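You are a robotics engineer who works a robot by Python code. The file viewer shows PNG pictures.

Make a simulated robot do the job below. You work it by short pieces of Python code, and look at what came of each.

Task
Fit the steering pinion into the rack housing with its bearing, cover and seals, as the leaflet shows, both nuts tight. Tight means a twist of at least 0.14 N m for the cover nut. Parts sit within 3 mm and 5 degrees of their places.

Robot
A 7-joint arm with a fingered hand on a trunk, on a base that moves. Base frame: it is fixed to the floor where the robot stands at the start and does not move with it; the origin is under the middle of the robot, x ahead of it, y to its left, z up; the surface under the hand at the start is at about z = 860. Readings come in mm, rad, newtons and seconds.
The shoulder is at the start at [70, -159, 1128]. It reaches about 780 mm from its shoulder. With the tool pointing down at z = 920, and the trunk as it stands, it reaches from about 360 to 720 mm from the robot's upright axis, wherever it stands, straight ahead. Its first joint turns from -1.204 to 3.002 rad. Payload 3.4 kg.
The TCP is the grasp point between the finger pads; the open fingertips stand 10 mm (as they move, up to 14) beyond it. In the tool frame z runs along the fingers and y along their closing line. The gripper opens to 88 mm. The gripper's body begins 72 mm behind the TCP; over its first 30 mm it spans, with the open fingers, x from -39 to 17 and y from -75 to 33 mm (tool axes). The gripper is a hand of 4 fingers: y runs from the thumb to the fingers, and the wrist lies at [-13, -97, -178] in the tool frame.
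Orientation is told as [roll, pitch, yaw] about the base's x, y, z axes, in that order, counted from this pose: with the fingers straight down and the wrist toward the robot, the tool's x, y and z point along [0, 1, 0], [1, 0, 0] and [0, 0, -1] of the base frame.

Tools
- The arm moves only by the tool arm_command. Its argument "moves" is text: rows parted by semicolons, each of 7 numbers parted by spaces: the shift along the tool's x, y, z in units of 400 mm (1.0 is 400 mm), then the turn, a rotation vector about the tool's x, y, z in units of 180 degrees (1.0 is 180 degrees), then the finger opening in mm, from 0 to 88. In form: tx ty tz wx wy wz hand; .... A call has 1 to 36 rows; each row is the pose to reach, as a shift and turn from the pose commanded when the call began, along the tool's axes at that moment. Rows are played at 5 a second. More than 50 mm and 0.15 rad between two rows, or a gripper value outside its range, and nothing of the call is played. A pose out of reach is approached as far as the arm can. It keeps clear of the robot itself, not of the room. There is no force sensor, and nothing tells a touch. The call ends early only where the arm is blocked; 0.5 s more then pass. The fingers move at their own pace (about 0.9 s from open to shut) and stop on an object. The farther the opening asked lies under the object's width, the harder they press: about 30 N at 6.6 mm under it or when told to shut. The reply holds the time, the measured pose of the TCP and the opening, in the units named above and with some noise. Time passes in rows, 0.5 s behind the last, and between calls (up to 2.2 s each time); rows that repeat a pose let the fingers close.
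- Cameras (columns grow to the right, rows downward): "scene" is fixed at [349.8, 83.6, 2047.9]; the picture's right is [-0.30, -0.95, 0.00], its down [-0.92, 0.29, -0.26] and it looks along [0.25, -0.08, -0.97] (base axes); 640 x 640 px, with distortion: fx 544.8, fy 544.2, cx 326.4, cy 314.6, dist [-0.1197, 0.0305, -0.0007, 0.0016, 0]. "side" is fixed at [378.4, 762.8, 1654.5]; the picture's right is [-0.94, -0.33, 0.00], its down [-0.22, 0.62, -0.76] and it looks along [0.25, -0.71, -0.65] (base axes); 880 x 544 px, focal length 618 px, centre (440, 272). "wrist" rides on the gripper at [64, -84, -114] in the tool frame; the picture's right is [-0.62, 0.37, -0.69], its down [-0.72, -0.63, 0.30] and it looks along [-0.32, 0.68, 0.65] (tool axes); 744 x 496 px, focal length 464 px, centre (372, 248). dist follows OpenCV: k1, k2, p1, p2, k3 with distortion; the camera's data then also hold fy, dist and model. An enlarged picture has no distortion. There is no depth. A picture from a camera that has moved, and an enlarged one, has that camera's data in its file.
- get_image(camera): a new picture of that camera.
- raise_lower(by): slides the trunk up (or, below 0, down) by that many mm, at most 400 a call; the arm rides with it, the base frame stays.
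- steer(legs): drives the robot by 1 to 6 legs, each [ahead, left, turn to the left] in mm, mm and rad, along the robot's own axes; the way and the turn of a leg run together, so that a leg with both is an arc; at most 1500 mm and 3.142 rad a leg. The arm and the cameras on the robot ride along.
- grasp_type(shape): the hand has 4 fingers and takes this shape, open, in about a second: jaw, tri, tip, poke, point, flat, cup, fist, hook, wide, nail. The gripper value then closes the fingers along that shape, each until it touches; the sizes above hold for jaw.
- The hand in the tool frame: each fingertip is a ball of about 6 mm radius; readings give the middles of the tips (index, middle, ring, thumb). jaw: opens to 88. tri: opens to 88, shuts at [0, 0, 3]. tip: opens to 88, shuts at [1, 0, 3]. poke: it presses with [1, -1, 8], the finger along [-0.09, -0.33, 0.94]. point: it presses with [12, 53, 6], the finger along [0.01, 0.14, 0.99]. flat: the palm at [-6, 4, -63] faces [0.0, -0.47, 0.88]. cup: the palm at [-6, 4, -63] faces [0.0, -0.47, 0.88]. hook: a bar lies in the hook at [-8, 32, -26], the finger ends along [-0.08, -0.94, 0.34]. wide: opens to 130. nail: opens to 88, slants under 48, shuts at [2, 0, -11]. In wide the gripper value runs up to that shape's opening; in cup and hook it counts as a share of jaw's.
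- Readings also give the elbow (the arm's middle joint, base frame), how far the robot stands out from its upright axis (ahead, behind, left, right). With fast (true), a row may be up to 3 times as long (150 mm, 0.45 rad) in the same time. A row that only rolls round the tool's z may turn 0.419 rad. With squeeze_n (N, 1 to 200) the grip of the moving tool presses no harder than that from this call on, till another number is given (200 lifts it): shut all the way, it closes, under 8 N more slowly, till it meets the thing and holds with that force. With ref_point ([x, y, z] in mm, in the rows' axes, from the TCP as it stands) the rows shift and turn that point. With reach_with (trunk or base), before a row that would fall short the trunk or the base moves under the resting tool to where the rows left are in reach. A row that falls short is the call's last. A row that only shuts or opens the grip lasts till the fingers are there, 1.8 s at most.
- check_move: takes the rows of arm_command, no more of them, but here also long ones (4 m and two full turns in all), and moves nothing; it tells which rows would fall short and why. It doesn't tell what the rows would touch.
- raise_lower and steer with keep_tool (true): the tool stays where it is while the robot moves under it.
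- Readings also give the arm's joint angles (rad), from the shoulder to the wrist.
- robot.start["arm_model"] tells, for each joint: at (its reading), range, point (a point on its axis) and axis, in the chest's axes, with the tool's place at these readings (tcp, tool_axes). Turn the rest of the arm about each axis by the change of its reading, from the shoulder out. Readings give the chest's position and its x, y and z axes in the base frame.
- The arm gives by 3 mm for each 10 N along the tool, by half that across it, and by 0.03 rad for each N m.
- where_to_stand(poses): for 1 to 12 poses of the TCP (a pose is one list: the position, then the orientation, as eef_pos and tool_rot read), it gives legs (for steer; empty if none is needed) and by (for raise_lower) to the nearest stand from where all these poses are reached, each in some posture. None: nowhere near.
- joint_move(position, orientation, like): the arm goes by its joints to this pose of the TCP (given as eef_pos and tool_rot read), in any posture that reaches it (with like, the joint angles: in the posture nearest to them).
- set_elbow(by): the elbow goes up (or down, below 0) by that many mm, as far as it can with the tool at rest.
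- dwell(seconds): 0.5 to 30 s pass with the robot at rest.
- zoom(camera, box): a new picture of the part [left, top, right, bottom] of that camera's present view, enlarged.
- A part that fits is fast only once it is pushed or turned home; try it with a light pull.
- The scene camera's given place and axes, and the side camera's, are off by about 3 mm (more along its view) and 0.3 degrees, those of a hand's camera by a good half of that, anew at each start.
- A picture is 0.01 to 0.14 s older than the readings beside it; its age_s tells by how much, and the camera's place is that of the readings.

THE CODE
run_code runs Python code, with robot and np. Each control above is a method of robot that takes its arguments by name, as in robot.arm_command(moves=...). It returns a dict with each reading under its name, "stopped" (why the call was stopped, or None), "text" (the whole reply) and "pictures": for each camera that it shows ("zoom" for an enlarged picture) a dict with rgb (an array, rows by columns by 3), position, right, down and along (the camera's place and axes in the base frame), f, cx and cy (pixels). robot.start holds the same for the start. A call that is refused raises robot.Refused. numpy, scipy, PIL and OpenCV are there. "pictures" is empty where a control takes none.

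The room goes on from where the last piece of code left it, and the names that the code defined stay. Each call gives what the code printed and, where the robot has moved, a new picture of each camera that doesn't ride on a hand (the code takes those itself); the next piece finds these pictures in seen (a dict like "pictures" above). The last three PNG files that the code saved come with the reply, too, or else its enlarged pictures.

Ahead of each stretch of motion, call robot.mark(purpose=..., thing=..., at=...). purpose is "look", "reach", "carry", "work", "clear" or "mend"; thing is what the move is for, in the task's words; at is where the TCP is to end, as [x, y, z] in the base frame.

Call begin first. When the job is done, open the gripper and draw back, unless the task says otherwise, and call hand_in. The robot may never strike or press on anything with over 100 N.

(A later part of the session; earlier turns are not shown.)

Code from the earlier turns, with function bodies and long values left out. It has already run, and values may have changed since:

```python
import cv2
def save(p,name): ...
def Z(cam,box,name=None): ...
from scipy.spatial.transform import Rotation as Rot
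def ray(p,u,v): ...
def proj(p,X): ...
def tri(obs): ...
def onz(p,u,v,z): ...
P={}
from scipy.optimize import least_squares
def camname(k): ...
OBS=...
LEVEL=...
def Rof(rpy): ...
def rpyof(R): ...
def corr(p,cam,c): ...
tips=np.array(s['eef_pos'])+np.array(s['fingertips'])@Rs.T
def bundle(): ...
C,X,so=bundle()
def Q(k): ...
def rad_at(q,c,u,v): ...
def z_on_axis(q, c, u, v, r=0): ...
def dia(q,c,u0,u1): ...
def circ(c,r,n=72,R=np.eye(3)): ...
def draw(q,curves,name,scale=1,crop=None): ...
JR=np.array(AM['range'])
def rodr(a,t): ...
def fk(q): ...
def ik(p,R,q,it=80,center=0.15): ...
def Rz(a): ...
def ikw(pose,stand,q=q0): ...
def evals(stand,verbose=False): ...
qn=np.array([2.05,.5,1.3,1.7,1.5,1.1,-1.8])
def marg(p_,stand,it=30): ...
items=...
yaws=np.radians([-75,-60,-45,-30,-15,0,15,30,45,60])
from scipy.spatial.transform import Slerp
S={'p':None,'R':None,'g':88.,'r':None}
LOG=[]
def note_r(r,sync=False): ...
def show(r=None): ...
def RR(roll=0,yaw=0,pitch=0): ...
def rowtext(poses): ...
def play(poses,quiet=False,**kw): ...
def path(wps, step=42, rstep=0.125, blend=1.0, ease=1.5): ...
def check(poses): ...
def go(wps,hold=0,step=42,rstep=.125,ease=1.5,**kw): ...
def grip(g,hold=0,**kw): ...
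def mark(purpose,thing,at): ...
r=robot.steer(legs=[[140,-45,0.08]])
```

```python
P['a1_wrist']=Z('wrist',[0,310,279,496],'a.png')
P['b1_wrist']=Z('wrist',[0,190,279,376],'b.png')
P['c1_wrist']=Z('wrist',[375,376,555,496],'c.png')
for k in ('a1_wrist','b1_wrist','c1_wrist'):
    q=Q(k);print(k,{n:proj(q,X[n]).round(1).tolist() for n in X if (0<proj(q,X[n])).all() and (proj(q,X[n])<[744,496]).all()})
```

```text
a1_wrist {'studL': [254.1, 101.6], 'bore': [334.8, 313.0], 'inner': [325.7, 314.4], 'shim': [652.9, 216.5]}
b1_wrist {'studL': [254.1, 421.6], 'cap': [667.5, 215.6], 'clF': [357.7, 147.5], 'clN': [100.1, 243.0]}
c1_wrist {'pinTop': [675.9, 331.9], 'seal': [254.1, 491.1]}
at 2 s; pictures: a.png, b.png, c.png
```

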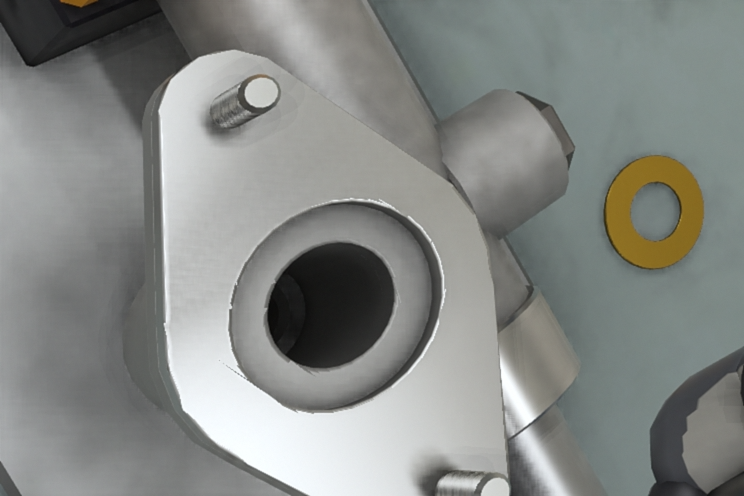

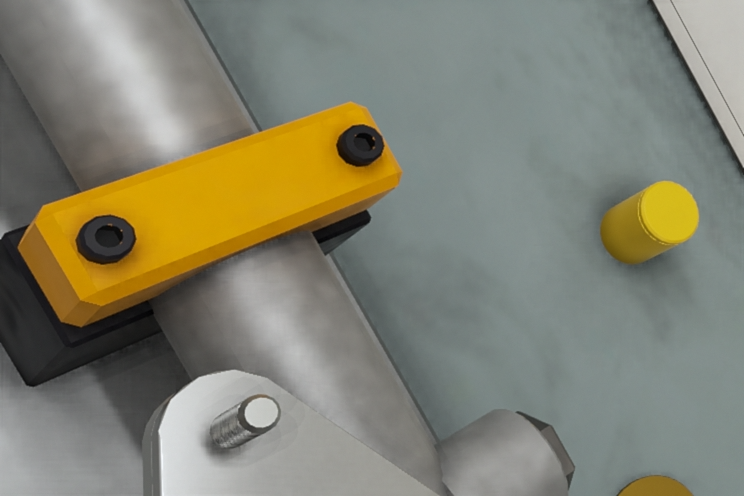

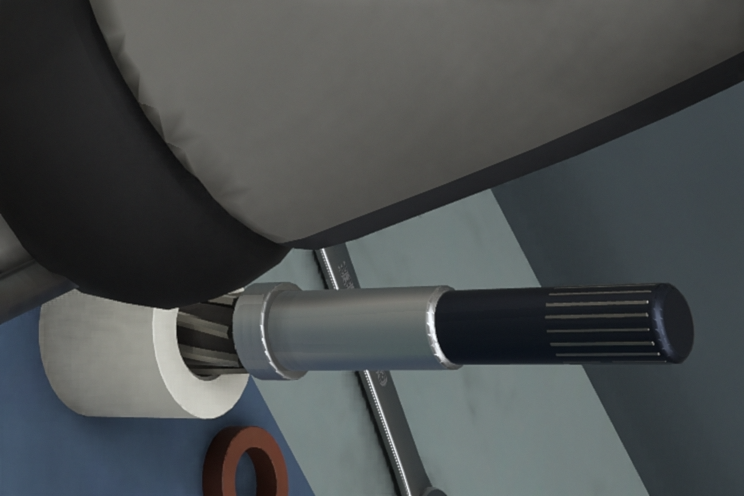

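```python
Z('wrist',[235,140,415,290],'a.png')
Z('wrist',[385,50,520,160],'b.png')
P['w2_scene']=Z('scene',[320,345,410,435],'c.png')
print(proj(Q('w2_scene'),X['wash2']))
```

```text
[214.47 347.92]
at 2 s; pictures: a.png, b.png, c.png
```

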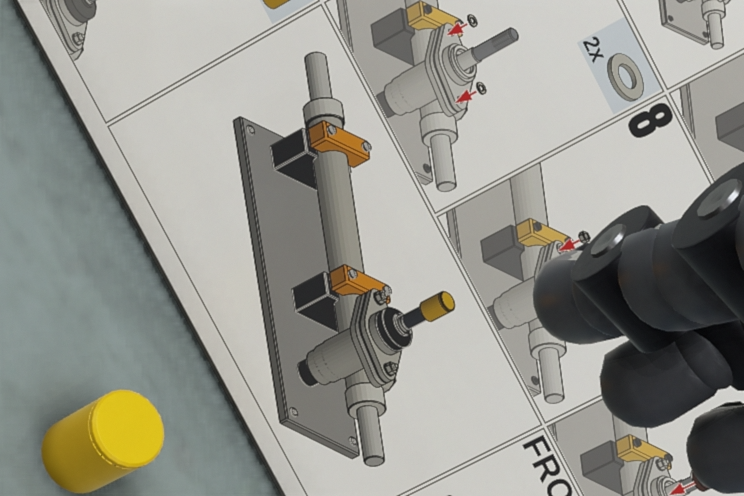

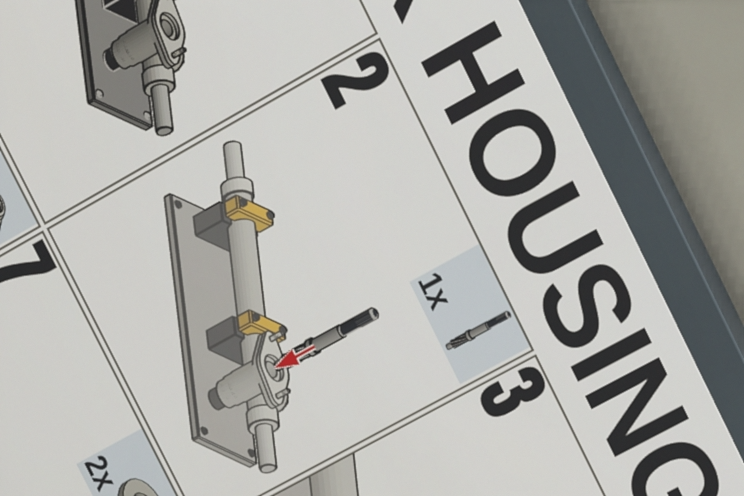

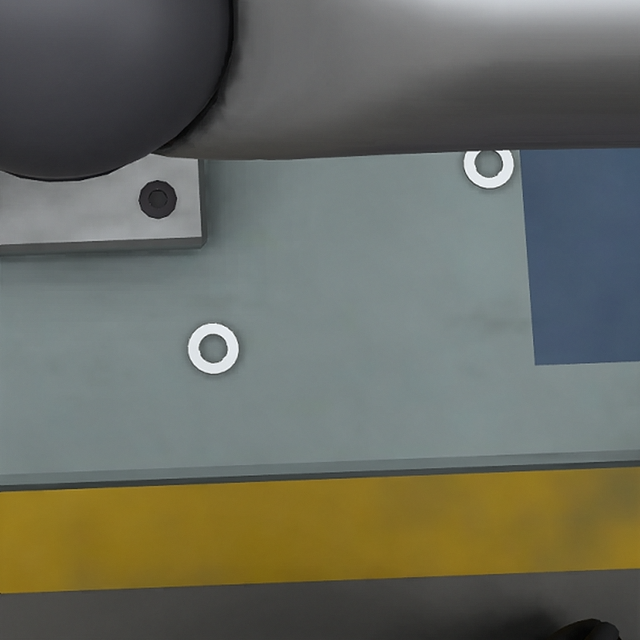

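```python
SHOT={k:0 for k in P if 'wrist' in k}
for k in ('a1_wrist','b1_wrist','c1_wrist','w1_wrist'): SHOT[k]=1
OBS['studL']+=[('a1_wrist',262,92.5),('b1_wrist',262,412.5)]
OBS['studR']+=[('a1_wrist',495.5,493)]
OBS['bore']+=[('a1_wrist',338,305.5)]
OBS['inner']+=[('a1_wrist',330,306)]
OBS['shim']+=[('a1_wrist',655,211.5)]
OBS['cap']+=[('b1_wrist',669.5,211.5)]
OBS['clF']+=[('b1_wrist',364,141)]
OBS['clN']+=[('b1_wrist',109,236)]
OBS['pinTop']+=[('c1_wrist',678,324)]
OBS['wash2']+=[('w2_scene',213.5,348.5)]
# known points: (picture, point in the reading frame of that shot, u, v, sigma in px)
KN=[('f_wrist',tips[0],186,197,12),('f_wrist',tips[1],288,322,12),('f_wrist',tips[2],415,424,12)]
SIG={0:(2.0,.15)}
DS={}
def wcam(p,cw,ds):
    # mount error, then the shot's own error about the TCP region
    q=corr(p,0,cw);c=p['position']+140*p['along'];Rd=Rot.from_rotvec(ds[3:]).as_matrix()
    q['position']=c+ds[:3]+Rd@(q['position']-c)
    for a in('right','down','along'): q[a]=Rd@q[a]
    return q
def bundle():
    global C,DS
    names=list(OBS);keys={o[0] for n in names for o in OBS[n]};shots=sorted({SHOT[k] for k in keys if 'wrist' in k});ns=len(shots)
    X0=np.array([X[n] if n in X else tri([(Q(k),u,v) for k,u,v in OBS[n]])[0] for n in names])
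    def un(x): return {'scene':x[0:6],'side':x[6:12],'wrist':x[12:18]},dict(zip(shots,x[18:18+6*ns].reshape(-1,6))),dict(zip(names,x[18+6*ns:].reshape(-1,3)))
    def res(x):
        C,D,X=un(x)
        Qq={k:(wcam(P[k],C['wrist'],D[SHOT[k]]) if 'wrist' in k else corr(P[k],0,C[camname(k)])) for k in keys}
        r=[]
        for n in names:
            for o in OBS[n]: r+=list((proj(Qq[o[0]],X[n])-o[1:3])/(o[3] if len(o)>3 else 1.2))
        for k,pt,u,v,s in KN: r+=list((proj(corr(P[k],0,C[camname(k)]),pt)-[u,v])/s)
        for g in LEVEL:
            for n in g[1:]: r.append((X[n][2]-X[g[0]][2])/0.25)
        for c,sp,sr in (('scene',3,.3),('side',3,.3),('wrist',1.8,.2)):
            r+=list(C[c][:3]/np.array([sp*.8,sp*.8,sp*1.5]))+list(C[c][3:]/np.radians(sr))
        for s in shots:
            sp,sr=SIG.get(s,(.6,.15));r+=list(D[s][:3]/np.array([sp,sp,.6]))+list(D[s][3:]/np.radians(sr))
        return np.array(r)
    x0=np.r_[C['scene'],C['side'],C['wrist'],np.concatenate([DS.get(s,np.zeros(6)) for s in shots]),X0.ravel()]
    so=least_squares(res,x0,x_scale='jac',max_nfev=15)
    C,DS,Xn=un(so.x);X.update(Xn)
    for c in C: print(c,C[c][:3],np.degrees(C[c][3:]))
    for s in DS: print('shot',s,DS[s][:3],np.degrees(DS[s][3:]))
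    print('cost',so.cost,len(so.fun))
    for n in names:
        e=[(o[0],np.round(proj(Q(o[0]),X[n])-o[1:3],1).tolist()) for o in OBS[n]];e=[x for x in e if np.abs(x[1]).max()>2.5]
        if e: print('  big',n,e)
def Q(k):
    if 'wrist' in k: return wcam(P[k],C['wrist'],DS.get(SHOT.get(k),np.zeros(6)))
    return corr(P[k],0,C[camname(k)])
bundle()
print({n:X[n].round(1).tolist() for n in X})
```

```text
scene [-2.04 -2.13 -0.66] [ 0.12 -0.11 -0.  ]
side [ 0.76 -0.45 -1.14] [-0.07  0.12  0.05]
wrist [-1.13  3.39 -0.26] [-0.04  0.06  0.11]
shot 0 [ 1.24  0.17 -0.04] [ 0.03 -0.11 -0.02]
shot 1 [-0.23 -0.08 -0.04] [-0.   -0.02  0.03]
cost 17.414198020798512 206
{'studL': [584.0, 97.0, 1015.1], 'studR': [558.8, 5.1, 1015.0], 'bore': [570.6, 51.5, 994.0], 'inner': [570.9, 51.3, 987.5], 'nutA': [767.4, -521.4, 871.6], 'nutB': [707.5, -529.6, 871.6], 'bearing': [697.7, -436.3, 876.9], 'matFR': [721.7, -595.8, 865.9], 'covL': [666.7, -218.5, 879.8], 'covR': [641.6, -310.3, 879.8], 'covTop': [654.1, -263.8, 895.5], 'gasL': [575.8, -193.6, 874.3], 'gasR': [550.8, -285.3, 874.3], 'gasC': [563.3, -239.5, 874.3], 'wash1': [501.1, -104.2, 866.2], 'wash2': [472.3, -4.7, 866.2], 'scrNR': [519.6, -1.8, 879.8], 'cap': [767.5, 45.8, 896.7], 'shim': [690.8, -39.1, 866.3], 'clF': [662.5, 129.2, 968.2], 'clN': [603.2, 145.3, 968.2], 'cl2F': [712.1, 311.0, 968.2], 'cl2N': [652.7, 327.3, 968.2], 'scrNL': [619.2, 362.0, 879.8], 'boot': [509.5, -481.1, 886.8], 'pinTop': [766.4, -248.9, 1053.0], 'seal': [768.2, -323.5, 874.2]}
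at 2 s; pictures: none, as the robot has not moved
```

```python
P['lf_scene']=Z('scene',[180,110,410,340])
print('leaflet BR',tri([(Q('p_scene'),29,512),(Q('p_side'),358,540)]))
sd=corr(seen['side'],0,C['side']);sc=corr(seen['scene'],0,C['scene'])
def undist(u,v):
    p=seen['scene'];K=np.array([[p['f'],0,p['cx']],[0,p['fy'],p['cy']],[0,0,1]])
    return cv2.undistortPoints(np.array([[[u,v]]],float),K,np.array(p['dist']),P=K)[0,0]
print('leaflet TR',tri([(sc,*undist(397,128)),(sd,349,99)]),'TL',tri([(sc,*undist(186,137)),(sd,166,202)]),'BL',tri([(sc,*undist(209,256)),(sd,268,357)]))
Rp=RR(0,-15)
pin=X['pinTop'].copy()
gp=pin+Rp@np.array([1.5,0,0]);gp[2]=1023
ps=path([(gp+[-15,25,75],Rp,60),(gp+[0,0,50],Rp,52,30),(gp+[0,0,22],Rp,48,25)])
check(ps);print(len(ps))
mark('reach','steering pinion',gp)
r=play(ps)
NS=[2]
def wshot(name,box=None,png=None,new=True):
    if new: NS[0]+=1
    P[name]=Z('wrist',box,png) if box else robot.get_image(camera='wrist')['pictures']['wrist']
    if png and not box: save(P[name],png)
    SHOT[name]=NS[0];return Q(name)
q=wshot('d_wrist')
draw(q,[circ(pin,9),circ(pin-[0,0,60],10),circ(pin-[0,0,142],22),circ(X['seal'],16),circ(X['covTop'],22)],'a.png')
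```

```text
leaflet BR (array([ 766.31, -195.25,  868.57]), [0.18, 0.18])
leaflet TR (array([ 911.18, -235.02, 1128.1 ]), [0.37, 0.37]) TL (array([1023.79,  166.47, 1123.16]), [0.17, 0.17]) BL (array([874.09, 208.58, 872.94]), [0.07, 0.07])
every row is in reach
fingertips at the last pose, as now bent (base frame): [[815.0, -253.0, 1044.0], [812.0, -267.0, 1043.0], [809.0, -280.0, 1046.0], [718.0, -232.0, 1045.0]]
12
t 5.4 pos [ 766.8 -245.8 1045.9] rpy deg [  0.06   0.23 -14.95] w 47.9 stopped None | err [-0.04  1.6   0.9 ] [0.11 0.21 0.05]
   tips [[4.4, 30.5, 3.8], [-8.5, 30.2, 2.5], [-22.5, 31.2, 0.2], [-0.1, -30.9, 2.5]] q [2.283, 0.803, 0.831, 1.499, 1.522, 1.035, -2.138]
at 5 s; pictures: scene, side, a.png
```

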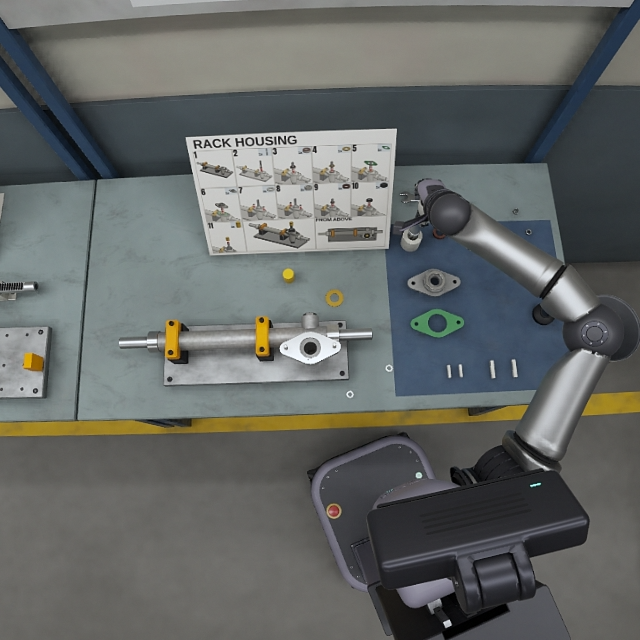

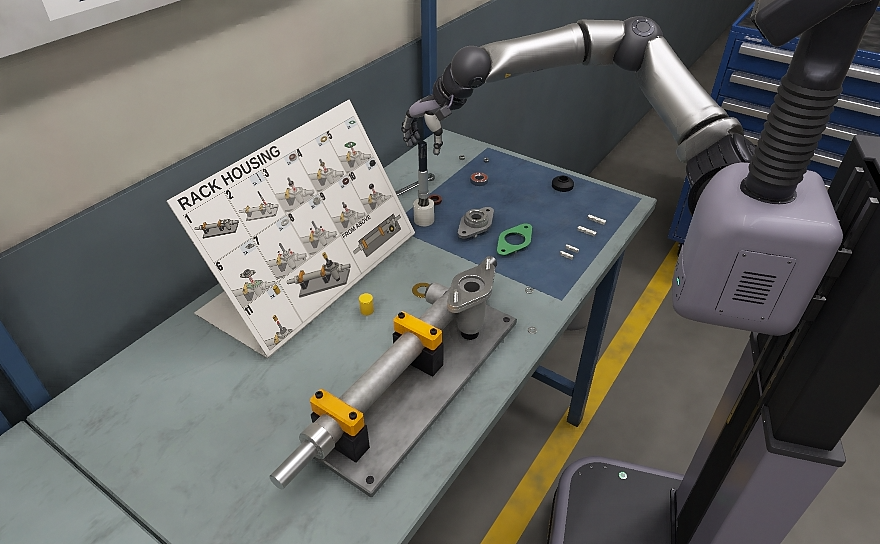

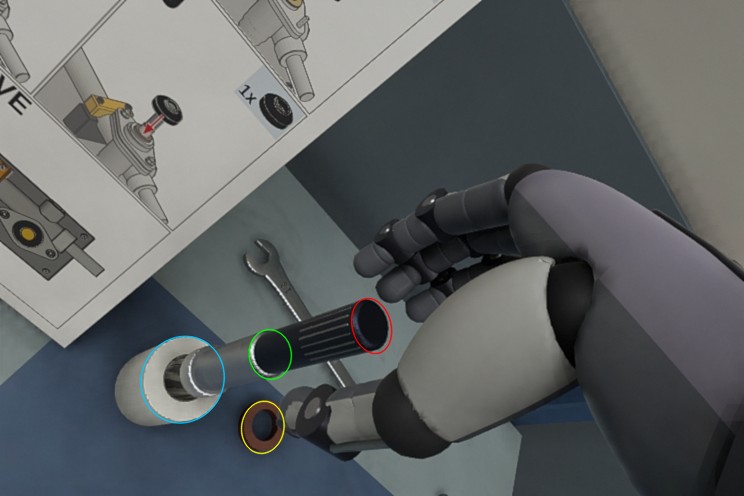

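```python
def tipsw(r=None):
    r=r or S['r'];return np.array(r['eef_pos'])+np.array(r['fingertips'])@Rof(r['tool_rot']).T
def sphere(q,c,r):
    d=c-q['position'];d/=np.linalg.norm(d);a=np.cross(d,[0,0,1.]);a/=np.linalg.norm(a);return circ(c,r,36,np.stack([a,np.cross(d,a),d],1))
def zbox(cam,c,half):
    # box around a world point, half in px of the plain picture
    p=robot.get_image(camera=cam)['pictures'][cam];H,W=p['rgb'].shape[:2]
    q=corr(p,0,C[cam]);u,v=proj(q,c)
    if 'dist' in p:
        x=(u-p['cx'])/p['f'];y=(v-p['cy'])/p['fy'];r2=x*x+y*y;k=1+p['dist'][0]*r2+p['dist'][1]*r2*r2;u,v=p['cx']+x*k*p['f'],p['cy']+y*k*p['fy']
    hw,hh=half,half*H/W;u=np.clip(u,hw,W-hw);v=np.clip(v,hh,H-hh)
    return [int(round(t)) for t in (u-hw,v-hh,u+hw,v+hh)]
def look(cam,c,half,name=None,png=None):
    name=(name or 'tmp')+'_'+cam;P[name]=Z(cam,zbox(cam,np.array(c,float),half),png)
    if cam=='wrist': SHOT[name]=('t',S['r']['t']).__str__()
    return Q(name)
q=look('wrist',pin-[0,0,20],160,'d1');draw(q,[sphere(q,t,6) for t in tipsw()]+[pin,X['seal']],'a.png');print(proj(q,pin),proj(q,X['seal']))
q=look('side',pin+[0,0,20],70,'d1');draw(q,[sphere(q,t,6) for t in tipsw()]+[pin],'b.png')
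```

```text
[463.6  222.31] [210.62 457.9 ]
at 5 s; pictures: a.png, b.png
```

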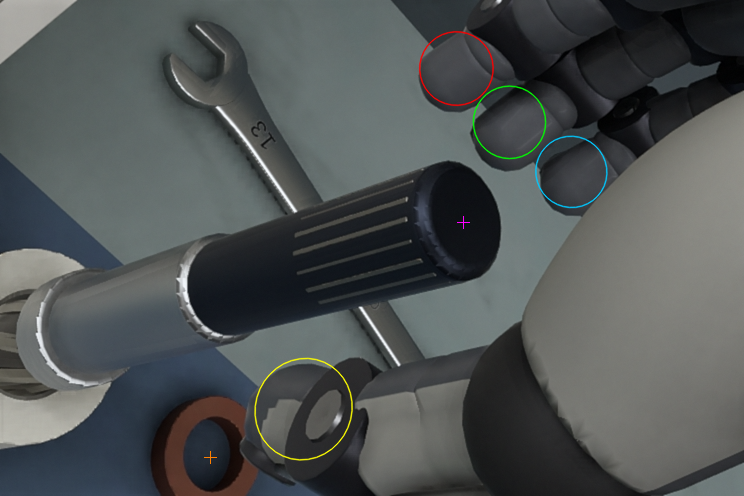

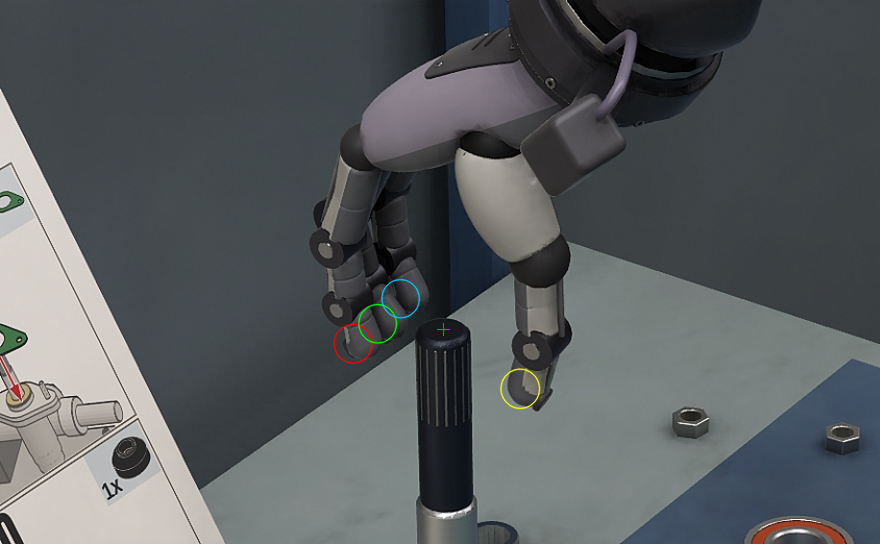

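```python
SHOT={k:str(v) for k,v in SHOT.items()};DS={str(k):v for k,v in DS.items()};SIG={'0':(2.,.15)}
tw=tipsw()
KN+=[('d1_wrist',tw[0],461,72,5),('d1_wrist',tw[1],511,130,5),('d1_wrist',tw[2],578,176,5),('d1_wrist',tw[3],299,417,7),('d1_side',tw[0],360,342,3.5),('d1_side',tw[3],528,388,3.5)]
OBS['pinTop']+=[('d1_wrist',463,220,2),('d1_side',443,329)]
OBS['seal']+=[('d1_wrist',208,455,2)]
bundle()
print({n:X[n].round(1).tolist() for n in X})
pin=X['pinTop'].copy()
```

```text
scene [-1.94 -2.54 -0.01] [ 0.16 -0.13 -0.04]
side [ 0.27 -0.04 -0.95] [-0.08  0.06  0.05]
wrist [-1.36  3.    1.54] [-0.01  0.08  0.08]
shot ('t', 5.4) [0.26 0.02 0.09] [-0.06  0.    0.  ]
shot 0 [ 1.18  0.13 -0.05] [ 0.06 -0.11 -0.01]
shot 1 [-0.23 -0.07  0.03] [ 0.01 -0.03  0.04]
cost 20.437617984431295 230
{'studL': [585.6, 96.9, 1013.8], 'studR': [560.5, 4.9, 1013.7], 'bore': [572.3, 51.3, 992.6], 'inner': [572.6, 51.2, 986.2], 'nutA': [769.9, -522.2, 869.9], 'nutB': [709.9, -530.4, 869.9], 'bearing': [700.0, -437.0, 875.2], 'matFR': [724.2, -596.8, 864.1], 'covL': [668.8, -218.9, 878.1], 'covR': [643.8, -310.9, 878.1], 'covTop': [656.2, -264.3, 893.9], 'gasL': [577.8, -194.0, 872.7], 'gasR': [552.8, -285.9, 872.7], 'gasC': [565.3, -240.0, 872.6], 'wash1': [502.9, -104.6, 864.5], 'wash2': [474.0, -5.0, 864.5], 'scrNR': [521.3, -2.0, 878.2], 'cap': [769.5, 45.7, 895.2], 'shim': [692.8, -39.3, 864.7], 'clF': [664.2, 129.2, 966.8], 'clN': [604.9, 145.3, 966.8], 'cl2F': [713.8, 311.2, 966.8], 'cl2N': [654.3, 327.5, 966.8], 'scrNL': [620.8, 362.2, 878.2], 'boot': [511.6, -481.9, 885.0], 'pinTop': [768.5, -249.2, 1051.8], 'seal': [770.5, -323.9, 872.5]}
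at 5 s; pictures: none, as the robot has not moved
```

```python
gp=pin+Rp@np.array([1.5,0,0]);gp[2]=1022
gp-=np.array([0,1.0,0.5])  # the arm has been settling about 1 mm to the left
ps=path([(gp,Rp,30,14)],ease=1)
r=play(ps+[(gp,Rp,8)],squeeze_n=30)
q=look('wrist',pin-[0,0,50],200,'e1');draw(q,[sphere(q,t,6) for t in tipsw()]+[pin,circ(pin-[0,0,142],22)],'a.png')
q=look('side',pin-[0,0,70],110,'e1');draw(q,[sphere(q,t,6) for t in tipsw()]+[pin],'b.png')
```

```text
t 7.8 pos [ 768.6 -246.9 1023.8] rpy deg [  0.06   0.23 -14.95] w 15.0 stopped None | err [-0.29  1.88  2.3 ] [0.11 0.21 0.05]
   tips [[3.7, 5.2, 1.0], [-9.4, 16.2, 3.3], [-23.3, 10.5, -0.2], [3.0, -3.1, -1.1]] q [2.248, 0.808, 0.81, 1.511, 1.485, 0.99, -2.105]
at 8 s; pictures: scene, side, a.png, b.png
```

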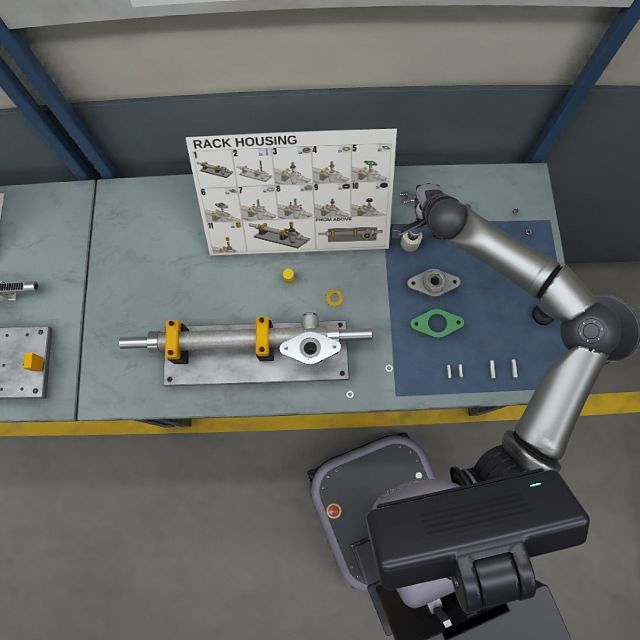

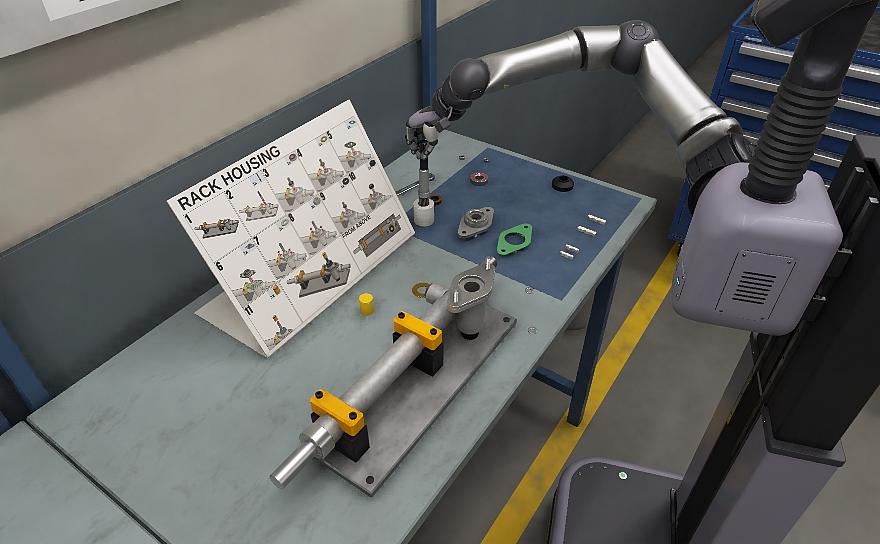

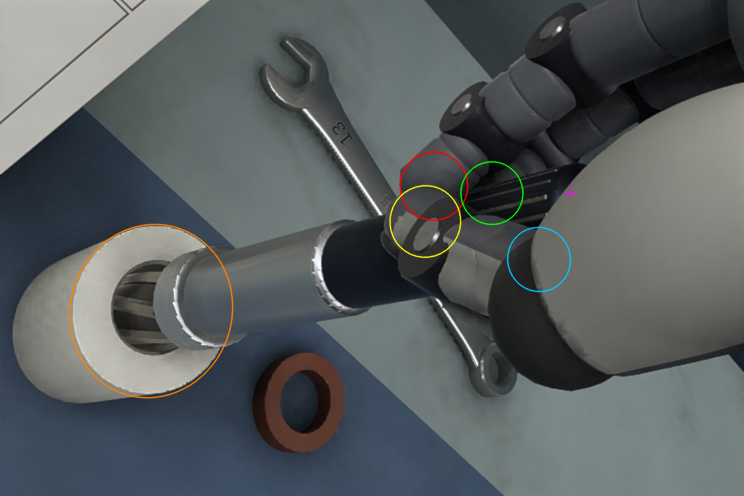

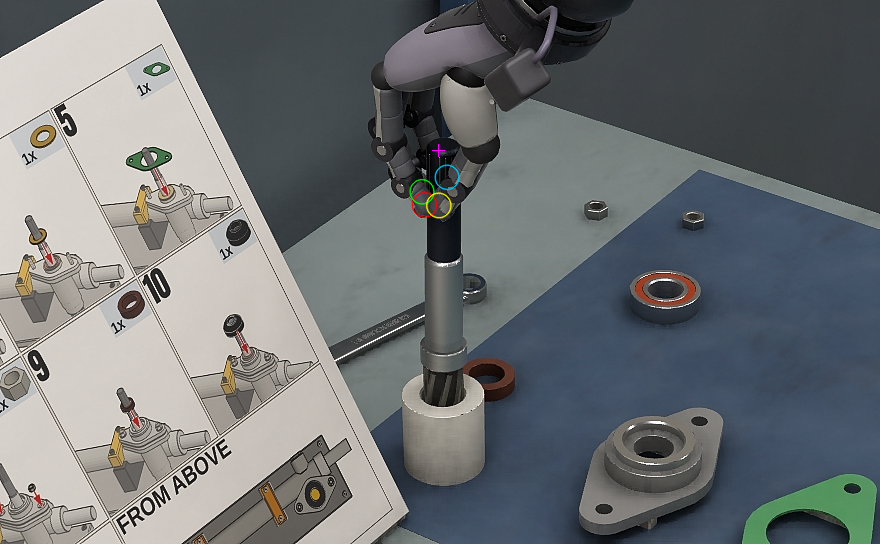

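```python
mark('mend','steering pinion',S['p'])
r=robot.grasp_type(shape='tri');note_r(r);S['g']=88;show(r)
def axis_curves(top,ax=np.array([0,0,1.])):
    ax=ax/np.linalg.norm(ax);R=Rot.align_vectors([ax],[[0,0,1]])[0].as_matrix()
    return [circ(top-ax*d,rr,R=R) for d,rr in ((1.5,8.8),(60,9.9),(113,12.3))]
q=look('wrist',pin-[0,0,60],220,'e2');draw(q,axis_curves(pin)+[circ(pin-[0,0,142],22)],'a.png')
q=look('side',pin-[0,0,70],110,'e2');draw(q,axis_curves(pin)+[circ(pin-[0,0,142],22)]+[sphere(q,t,6) for t in tipsw()],'b.png')
```

```text
t 8.7 pos [ 768.4 -247.  1024.1] rpy deg [  0.06   0.23 -14.95] w 80.9 stopped None | err [-0.49  1.78  2.6 ] [0.11 0.21 0.05]
   tips [[6.7, 42.7, 4.1], [-7.4, 44.7, 3.7], [-22.9, -6.2, -44.4], [-0.1, -44.5, 3.1]] q [2.248, 0.808, 0.812, 1.511, 1.487, 0.991, -2.105]
at 10 s; pictures: scene, side, a.png, b.png
```

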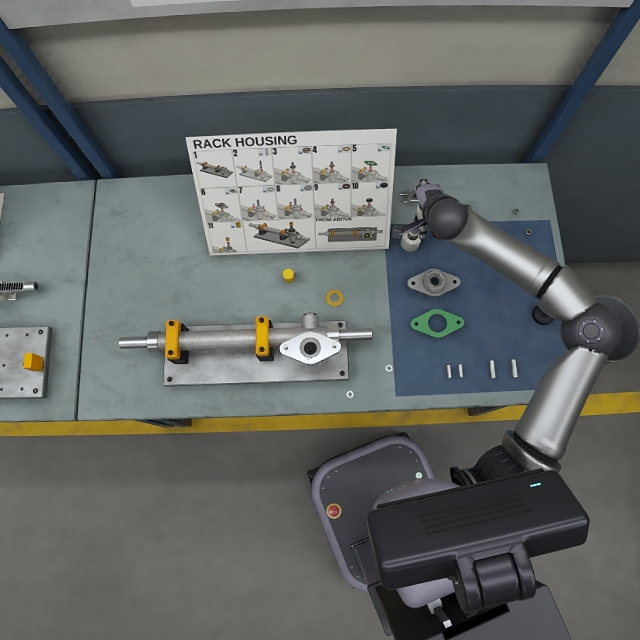

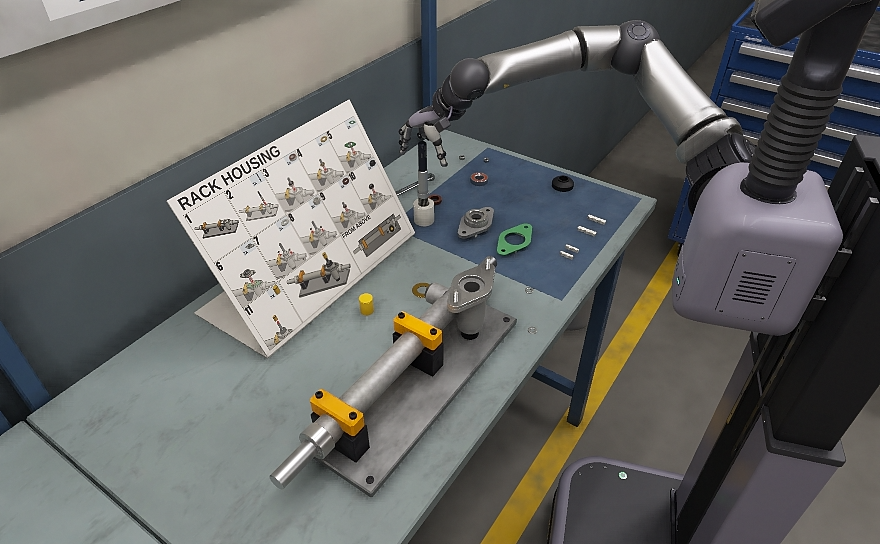

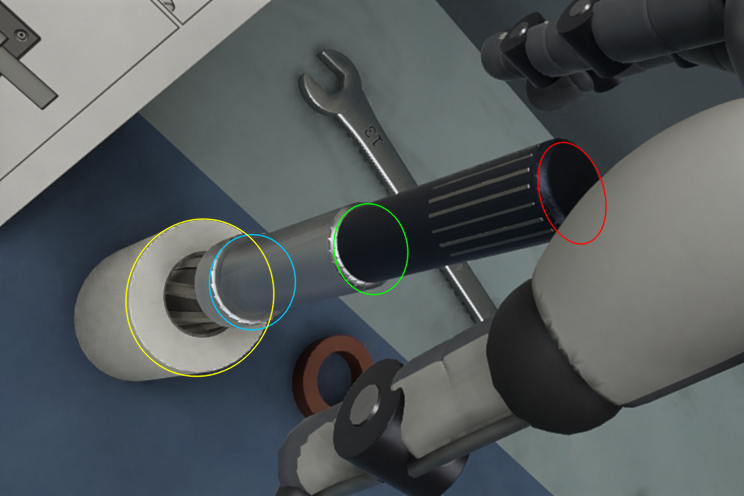

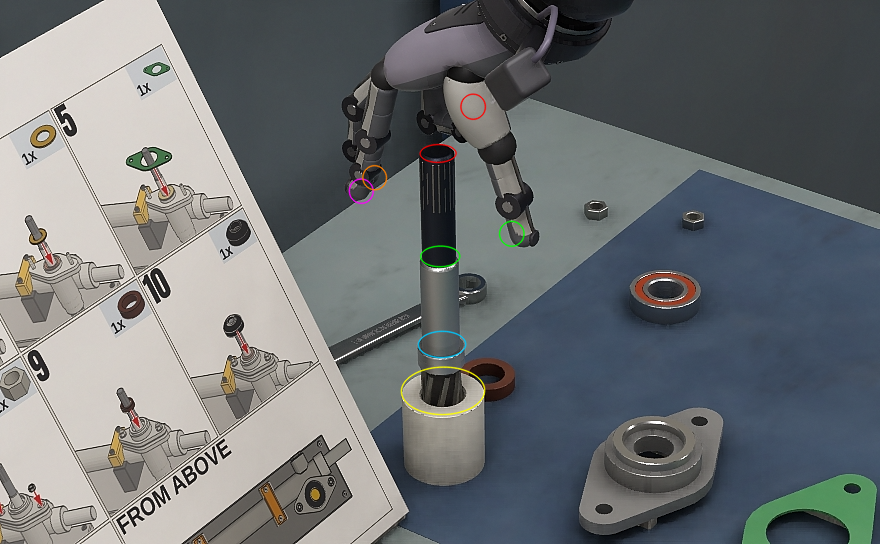

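```python
from scipy.ndimage import map_coordinates,gaussian_filter
def edges(q,pts,nrm,w,minmag=3):
    if 'sm' not in q: q['sm']=gaussian_filter(q['rgb'].astype(float),(1,1,0))
    s=np.arange(-w,w+.01,.5);xy=pts[:,None,:]+s[None,:,None]*nrm[:,None,:]-0.5
    prof=np.stack([map_coordinates(q['sm'][...,c],[xy[...,1],xy[...,0]],order=1,mode='nearest') for c in range(3)],-1)
    g=np.linalg.norm(np.gradient(prof,.5,axis=1),axis=-1)*np.exp(-.5*(s/(w*1.2))**2)
    i=g.argmax(1);H,W=q['rgb'].shape[:2]
    ok=(g.max(1)>minmag)&(i>0)&(i<len(s)-1)&(pts>2).all(1)&(pts[:,0]<W-2)&(pts[:,1]<H-2)
    return pts+s[i][:,None]*nrm,ok
def fit(model,x0,qs,ws=(12,6,3),prior=None,verbose=True):
    # model(x,q) -> list of 3-D polylines that should lie on picture edges
    x=np.array(x0,float)
    def geo(x,q):
        Pp=[];N=[]
        for cv in model(x,q):
            p=proj(q,cv);t=np.gradient(p,axis=0);t/=np.linalg.norm(t,axis=1)[:,None]+1e-9;Pp.append(p);N.append(np.c_[-t[:,1],t[:,0]])
        return np.vstack(Pp),np.vstack(N)
    for w in ws:
        E=[]
        for q in qs:
            p,n=geo(x,q);e,ok=edges(q,p,n,w);E.append((e,n,ok))
        def res(x_):
            r=[((geo(x_,q)[0]-e)*n).sum(1)[ok] for q,(e,n,ok) in zip(qs,E)]
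            if prior is not None: r.append((x_-x0)/np.array(prior))
            return np.concatenate(r)
        so=least_squares(res,x,loss='cauchy',f_scale=max(1,w/5));x=so.x
    if verbose: print('fit',x,'median px',round(float(np.median(np.abs(so.fun))),2),'inl',[(int(ok.sum()),len(ok)) for e,n,ok in E])
    return x
def sil(q,A,B,r,n=25):
    A,B=np.array(A,float),np.array(B,float);ax=(B-A)/np.linalg.norm(B-A);v=q['position']-A;v-=ax*(v@ax);D=np.linalg.norm(v);v/=D;u=np.cross(ax,v)
    c=r/D;s=np.sqrt(1-c*c);L=A+np.linspace(0,1,n)[:,None]*(B-A)
    return [L+r*(c*v+s*u),L+r*(c*v-s*u)]
def pinmodel(ztop,segs):
    def m(x,q):
        top=np.array([x[0],x[1],ztop]);ax=np.array([x[2]/100,x[3]/100,1]);ax/=np.linalg.norm(ax);out=[]
        for d0,d1,r in segs: out+=sil(q,top-ax*d0,top-ax*d1,r+(x[4] if len(x)>4 else 0))
        return out
    return m
m=pinmodel(pin[2],[(12,52,8.8),(64,108,9.9)]);qs=[Q('e2_wrist'),Q('e2_side')]
x=fit(m,[pin[0],pin[1]+1,0,0,0],qs)
gpt=np.array([x[0]-x[2]*.3,x[1]-x[3]*.3,1022]);r=S['r']
print('pinion in tool',Rof(r['tool_rot']).T@(gpt-r['eef_pos']))
draw(qs[0],m(x,qs[0]),'a.png')
```

```text
fit [ 768.91 -247.8     0.57   -0.47   -0.36] median px 0.48 inl [(89, 100), (98, 100)]
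pinion in tool [-0.55  0.51  2.1 ]
at 10 s; pictures: a.png
```

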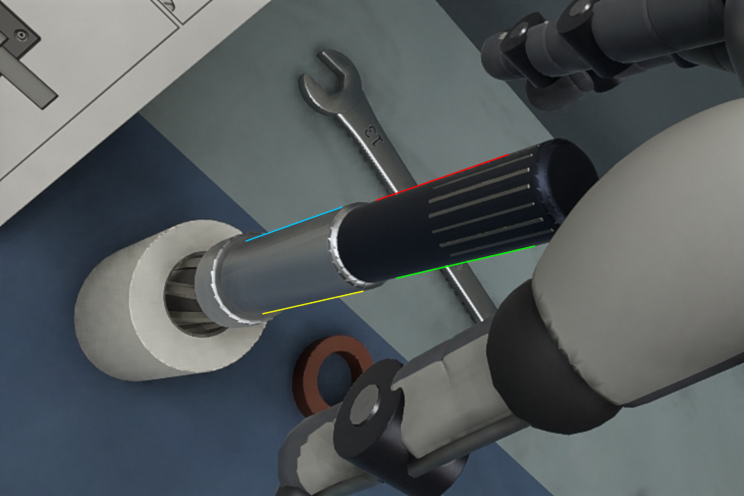

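```python
g1=S['p']+Rp@np.array([-1.0,0,0])
r=play([(g1,Rp,40),(g1,Rp,0)],squeeze_n=15)
q=look('wrist',pin-[0,0,60],220,'e3');draw(q,axis_curves(pin)+[circ(pin-[0,0,142],22)],'a.png')
q=look('side',pin-[0,0,40],70,'e3');draw(q,axis_curves(pin)+[sphere(q,t,6) for t in tipsw()],'b.png')
```

```text
t 14.4 pos [ 767.3 -247.5 1023.9] rpy deg [  0.06   0.23 -14.95] w 9.5 stopped None | err [-1.33  2.25  2.4 ] [0.11 0.21 0.05]
   tips [[8.1, 9.0, 3.5], [-6.5, 11.3, 4.0], [-20.2, -6.1, -49.3], [0.9, -11.0, 1.9]] q [2.248, 0.81, 0.81, 1.511, 1.487, 0.99, -2.107]
at 14 s; pictures: scene, side, a.png, b.png
```

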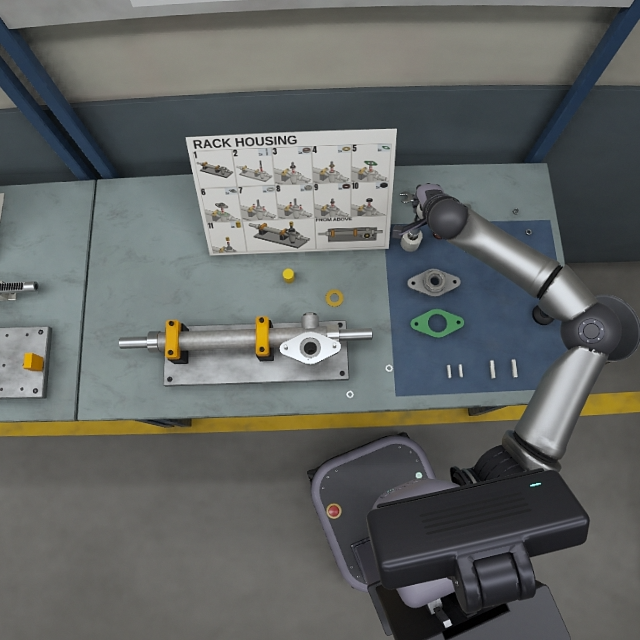

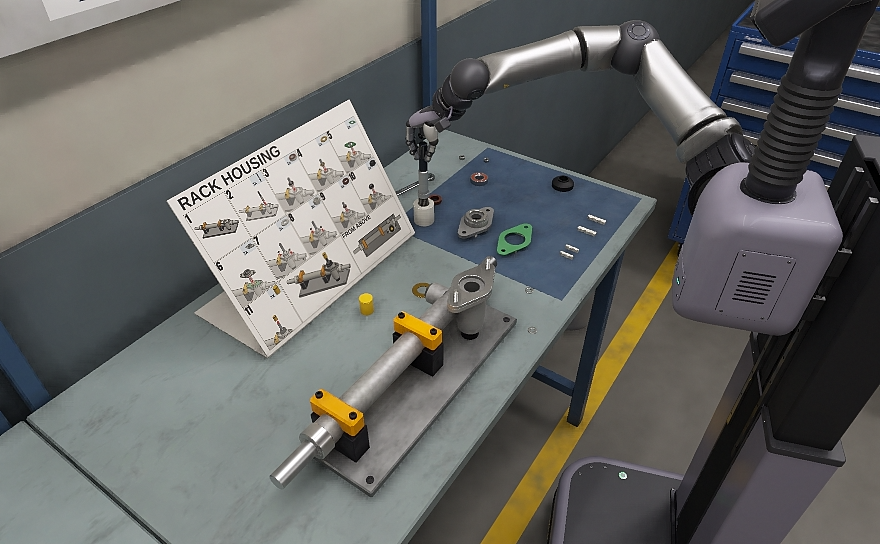

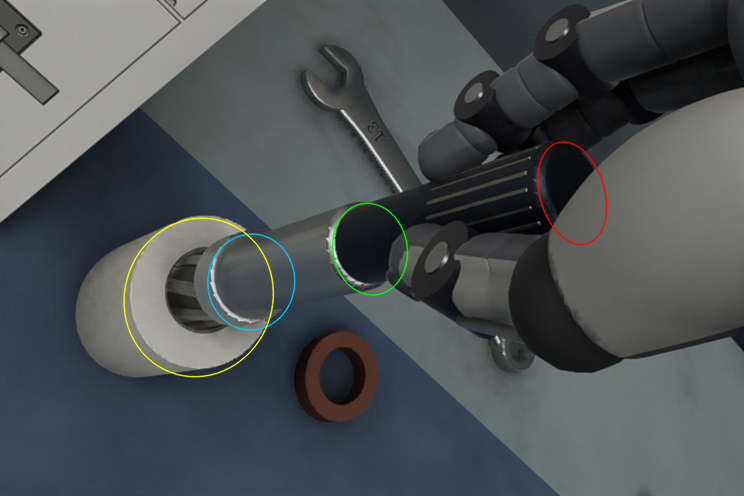

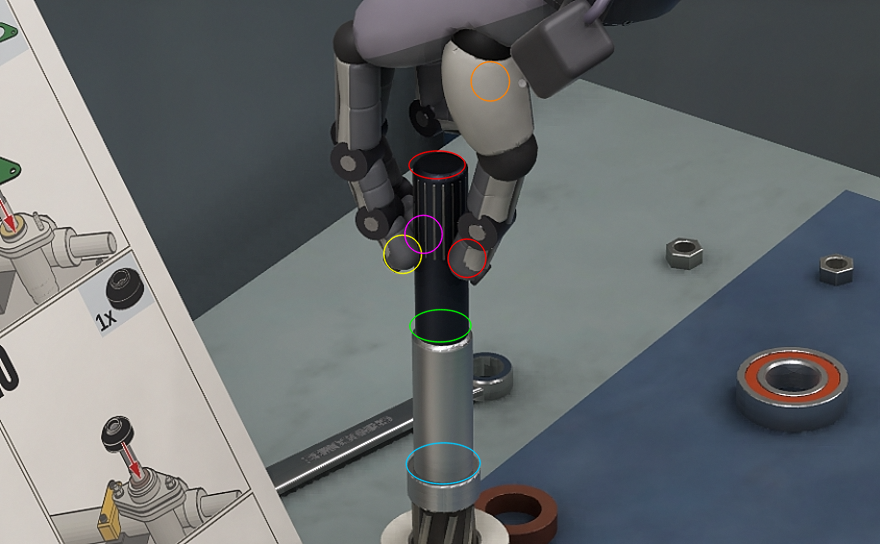

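```python
mark('carry','steering pinion',[572,51,1080])
r=go([(S['p']+[0,0,50],None,None,12),(S['p']+[0,0,95],None,None,25)],ease=1)
top=np.array(r['eef_pos'])+[0,0,28]
q=look('wrist',top-[0,0,90],220,'e4','a.png')
q=look('side',top-[0,0,130],130,'e4','b.png')
```

```text
t 16.4 pos [ 768.2 -248.  1118.3] rpy deg [  0.06   0.34 -14.95] w 7.9 stopped None | err [-0.43  1.75  1.8 ] [0.14 0.32 0.05]
   tips [[6.7, 9.3, 2.8], [-7.5, 11.9, 3.8], [-20.6, -3.9, -55.1], [0.9, -11.0, 1.9]] q [2.358, 0.754, 0.894, 1.367, 1.646, 1.161, -2.283]
at 16 s; pictures: scene, side, a.png, b.png
```

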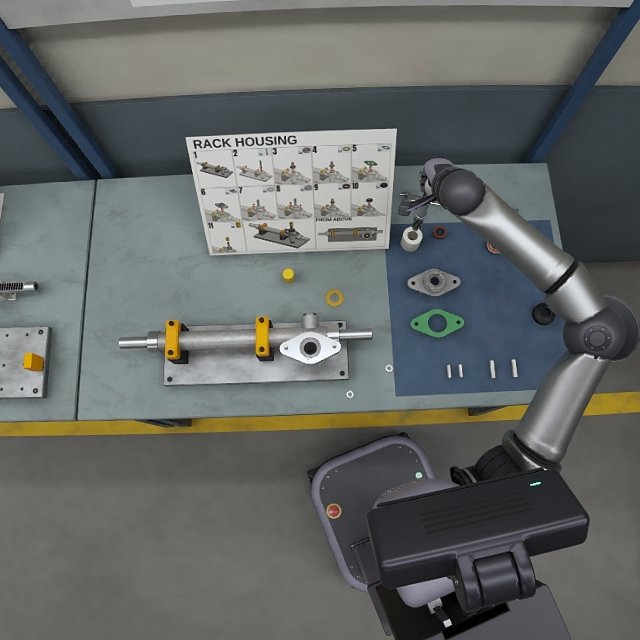

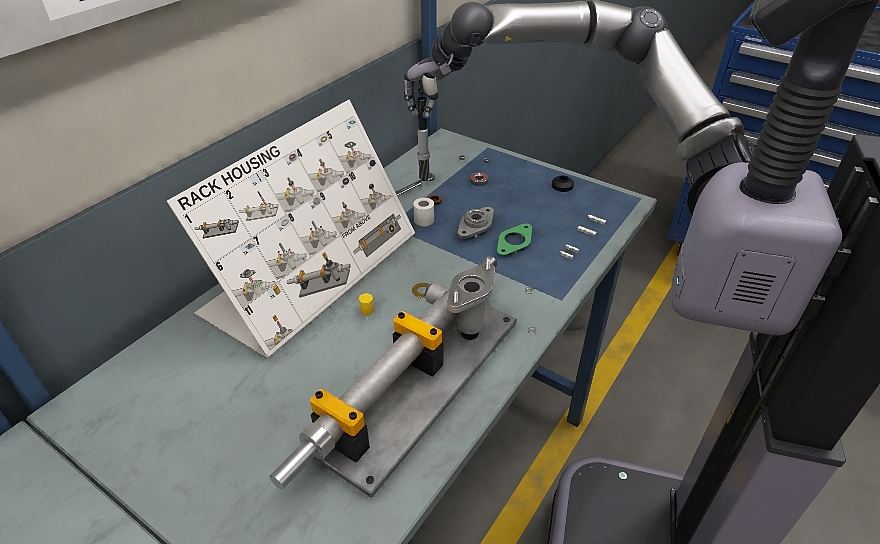

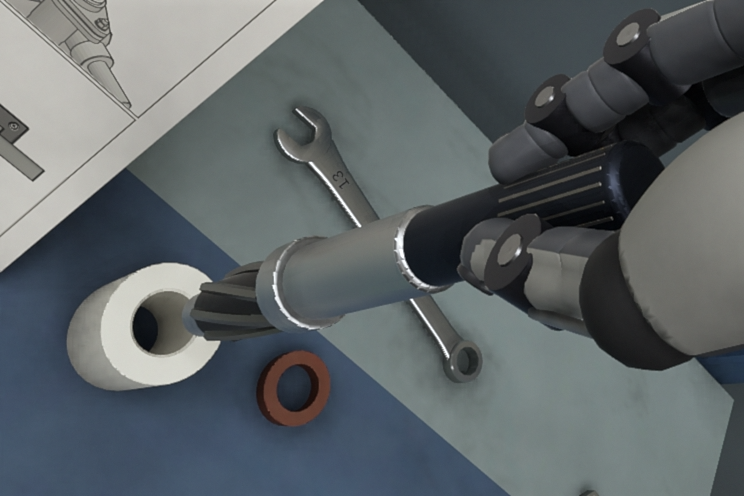

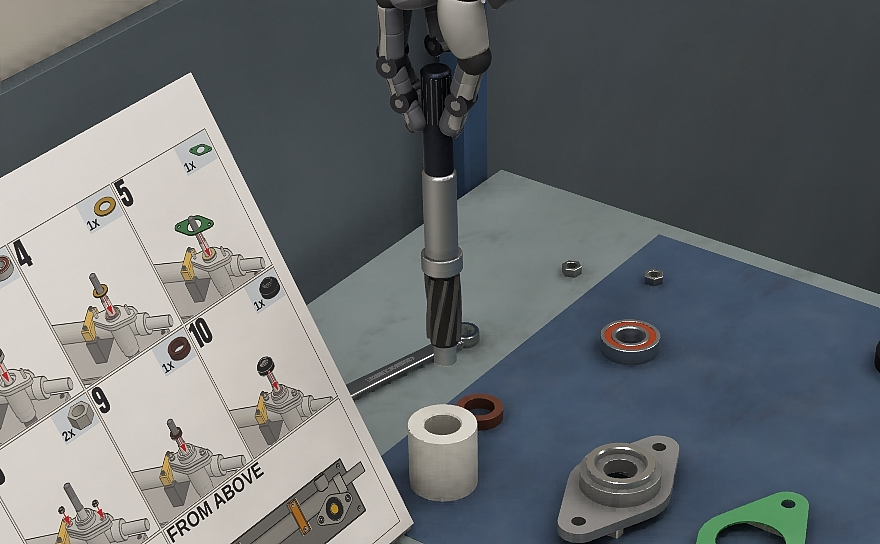

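```python
qs=[Q('e4_wrist'),Q('e4_side')]
ztop=z_on_axis(qs[1],top,435,68);zbot=z_on_axis(qs[1],top,445,365,7);print(ztop,zbot,ztop-zbot,'gear',dia(qs[1],top-[0,0,150],426,462.5),'pilot',dia(qs[1],top-[0,0,180],433,457),z_on_axis(qs[1],top,445,348,10))
m=pinmodel(ztop,[(40,56,8.45),(64,108,9.55)])
x=fit(m,[top[0],top[1],0,0],qs);draw(qs[0],m(x,qs[0]),'a.png')
def inhand(pw,r=None):
    r=r or S['r'];return Rof(r['tool_rot']).T@(np.array(pw)-r['eef_pos'])
ax=np.array([x[2]/100,x[3]/100,1]);Lp=ztop-zbot
pt=np.array([x[0],x[1],ztop]);pb=pt-ax*Lp
print('top',inhand(pt),'bottom',inhand(pb))
```

```text
1145.5039789898656 956.581597156906 188.92238183295956 gear 21.837791744388568 pilot 14.584626778491808 970.6224344433691
fit [ 769.02 -251.21    2.89   -3.25] median px 0.5 inl [(88, 100), (99, 100)]
top [ -2.86   1.45 -27.22] bottom [  1.47  -4.27 161.75]
at 16 s; pictures: a.png
```

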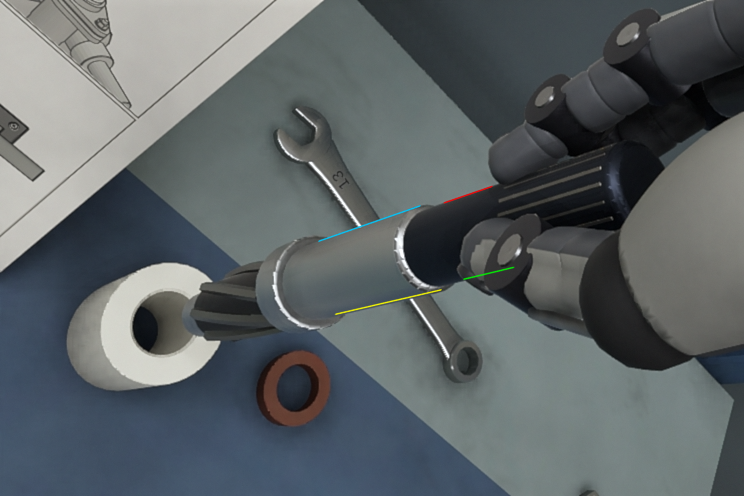

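```python
B=(X['bore']+X['inner'])/2;B[2]=X['bore'][2]
Rq=RR(0,25)
h=np.array([B[0],B[1],1168])
ps=path([([720,-170,1195],RR(0,-3),None),(h+[4,-10,36],Rq,None),(h,Rq,None,16)],step=38,ease=2)
check(ps);r=play(ps)
top=np.array(r['eef_pos'])+[0,0,27]
q=look('wrist',top-[0,0,130],200,'f1','a.png')
q=look('side',top-[0,0,150],130,'f1','b.png')
q=look('scene',B,50,'f1','c.png')
```

```text
every row is in reach
fingertips at the last pose, as now bent (base frame): [[576.0, 63.0, 1166.0], [585.0, 51.0, 1165.0], [576.0, 32.0, 1224.0], [561.0, 49.0, 1167.0]]
t 19.9 pos [ 571.    53.4 1168. ] rpy deg [-0.17 -0.17 25.04] w 7.8 stopped None | err [-1.45  2.16  0.  ] [-0.08 -0.23  0.04]
   tips [[6.5, 8.2, 3.6], [-7.5, 11.9, 3.8], [-20.6, -3.9, -55.1], [0.9, -11.0, 1.9]] q [2.522, 0.445, 1.253, 1.829, 1.885, 1.133, -2.149]
at 20 s; pictures: scene, side, a.png, b.png, c.png
```

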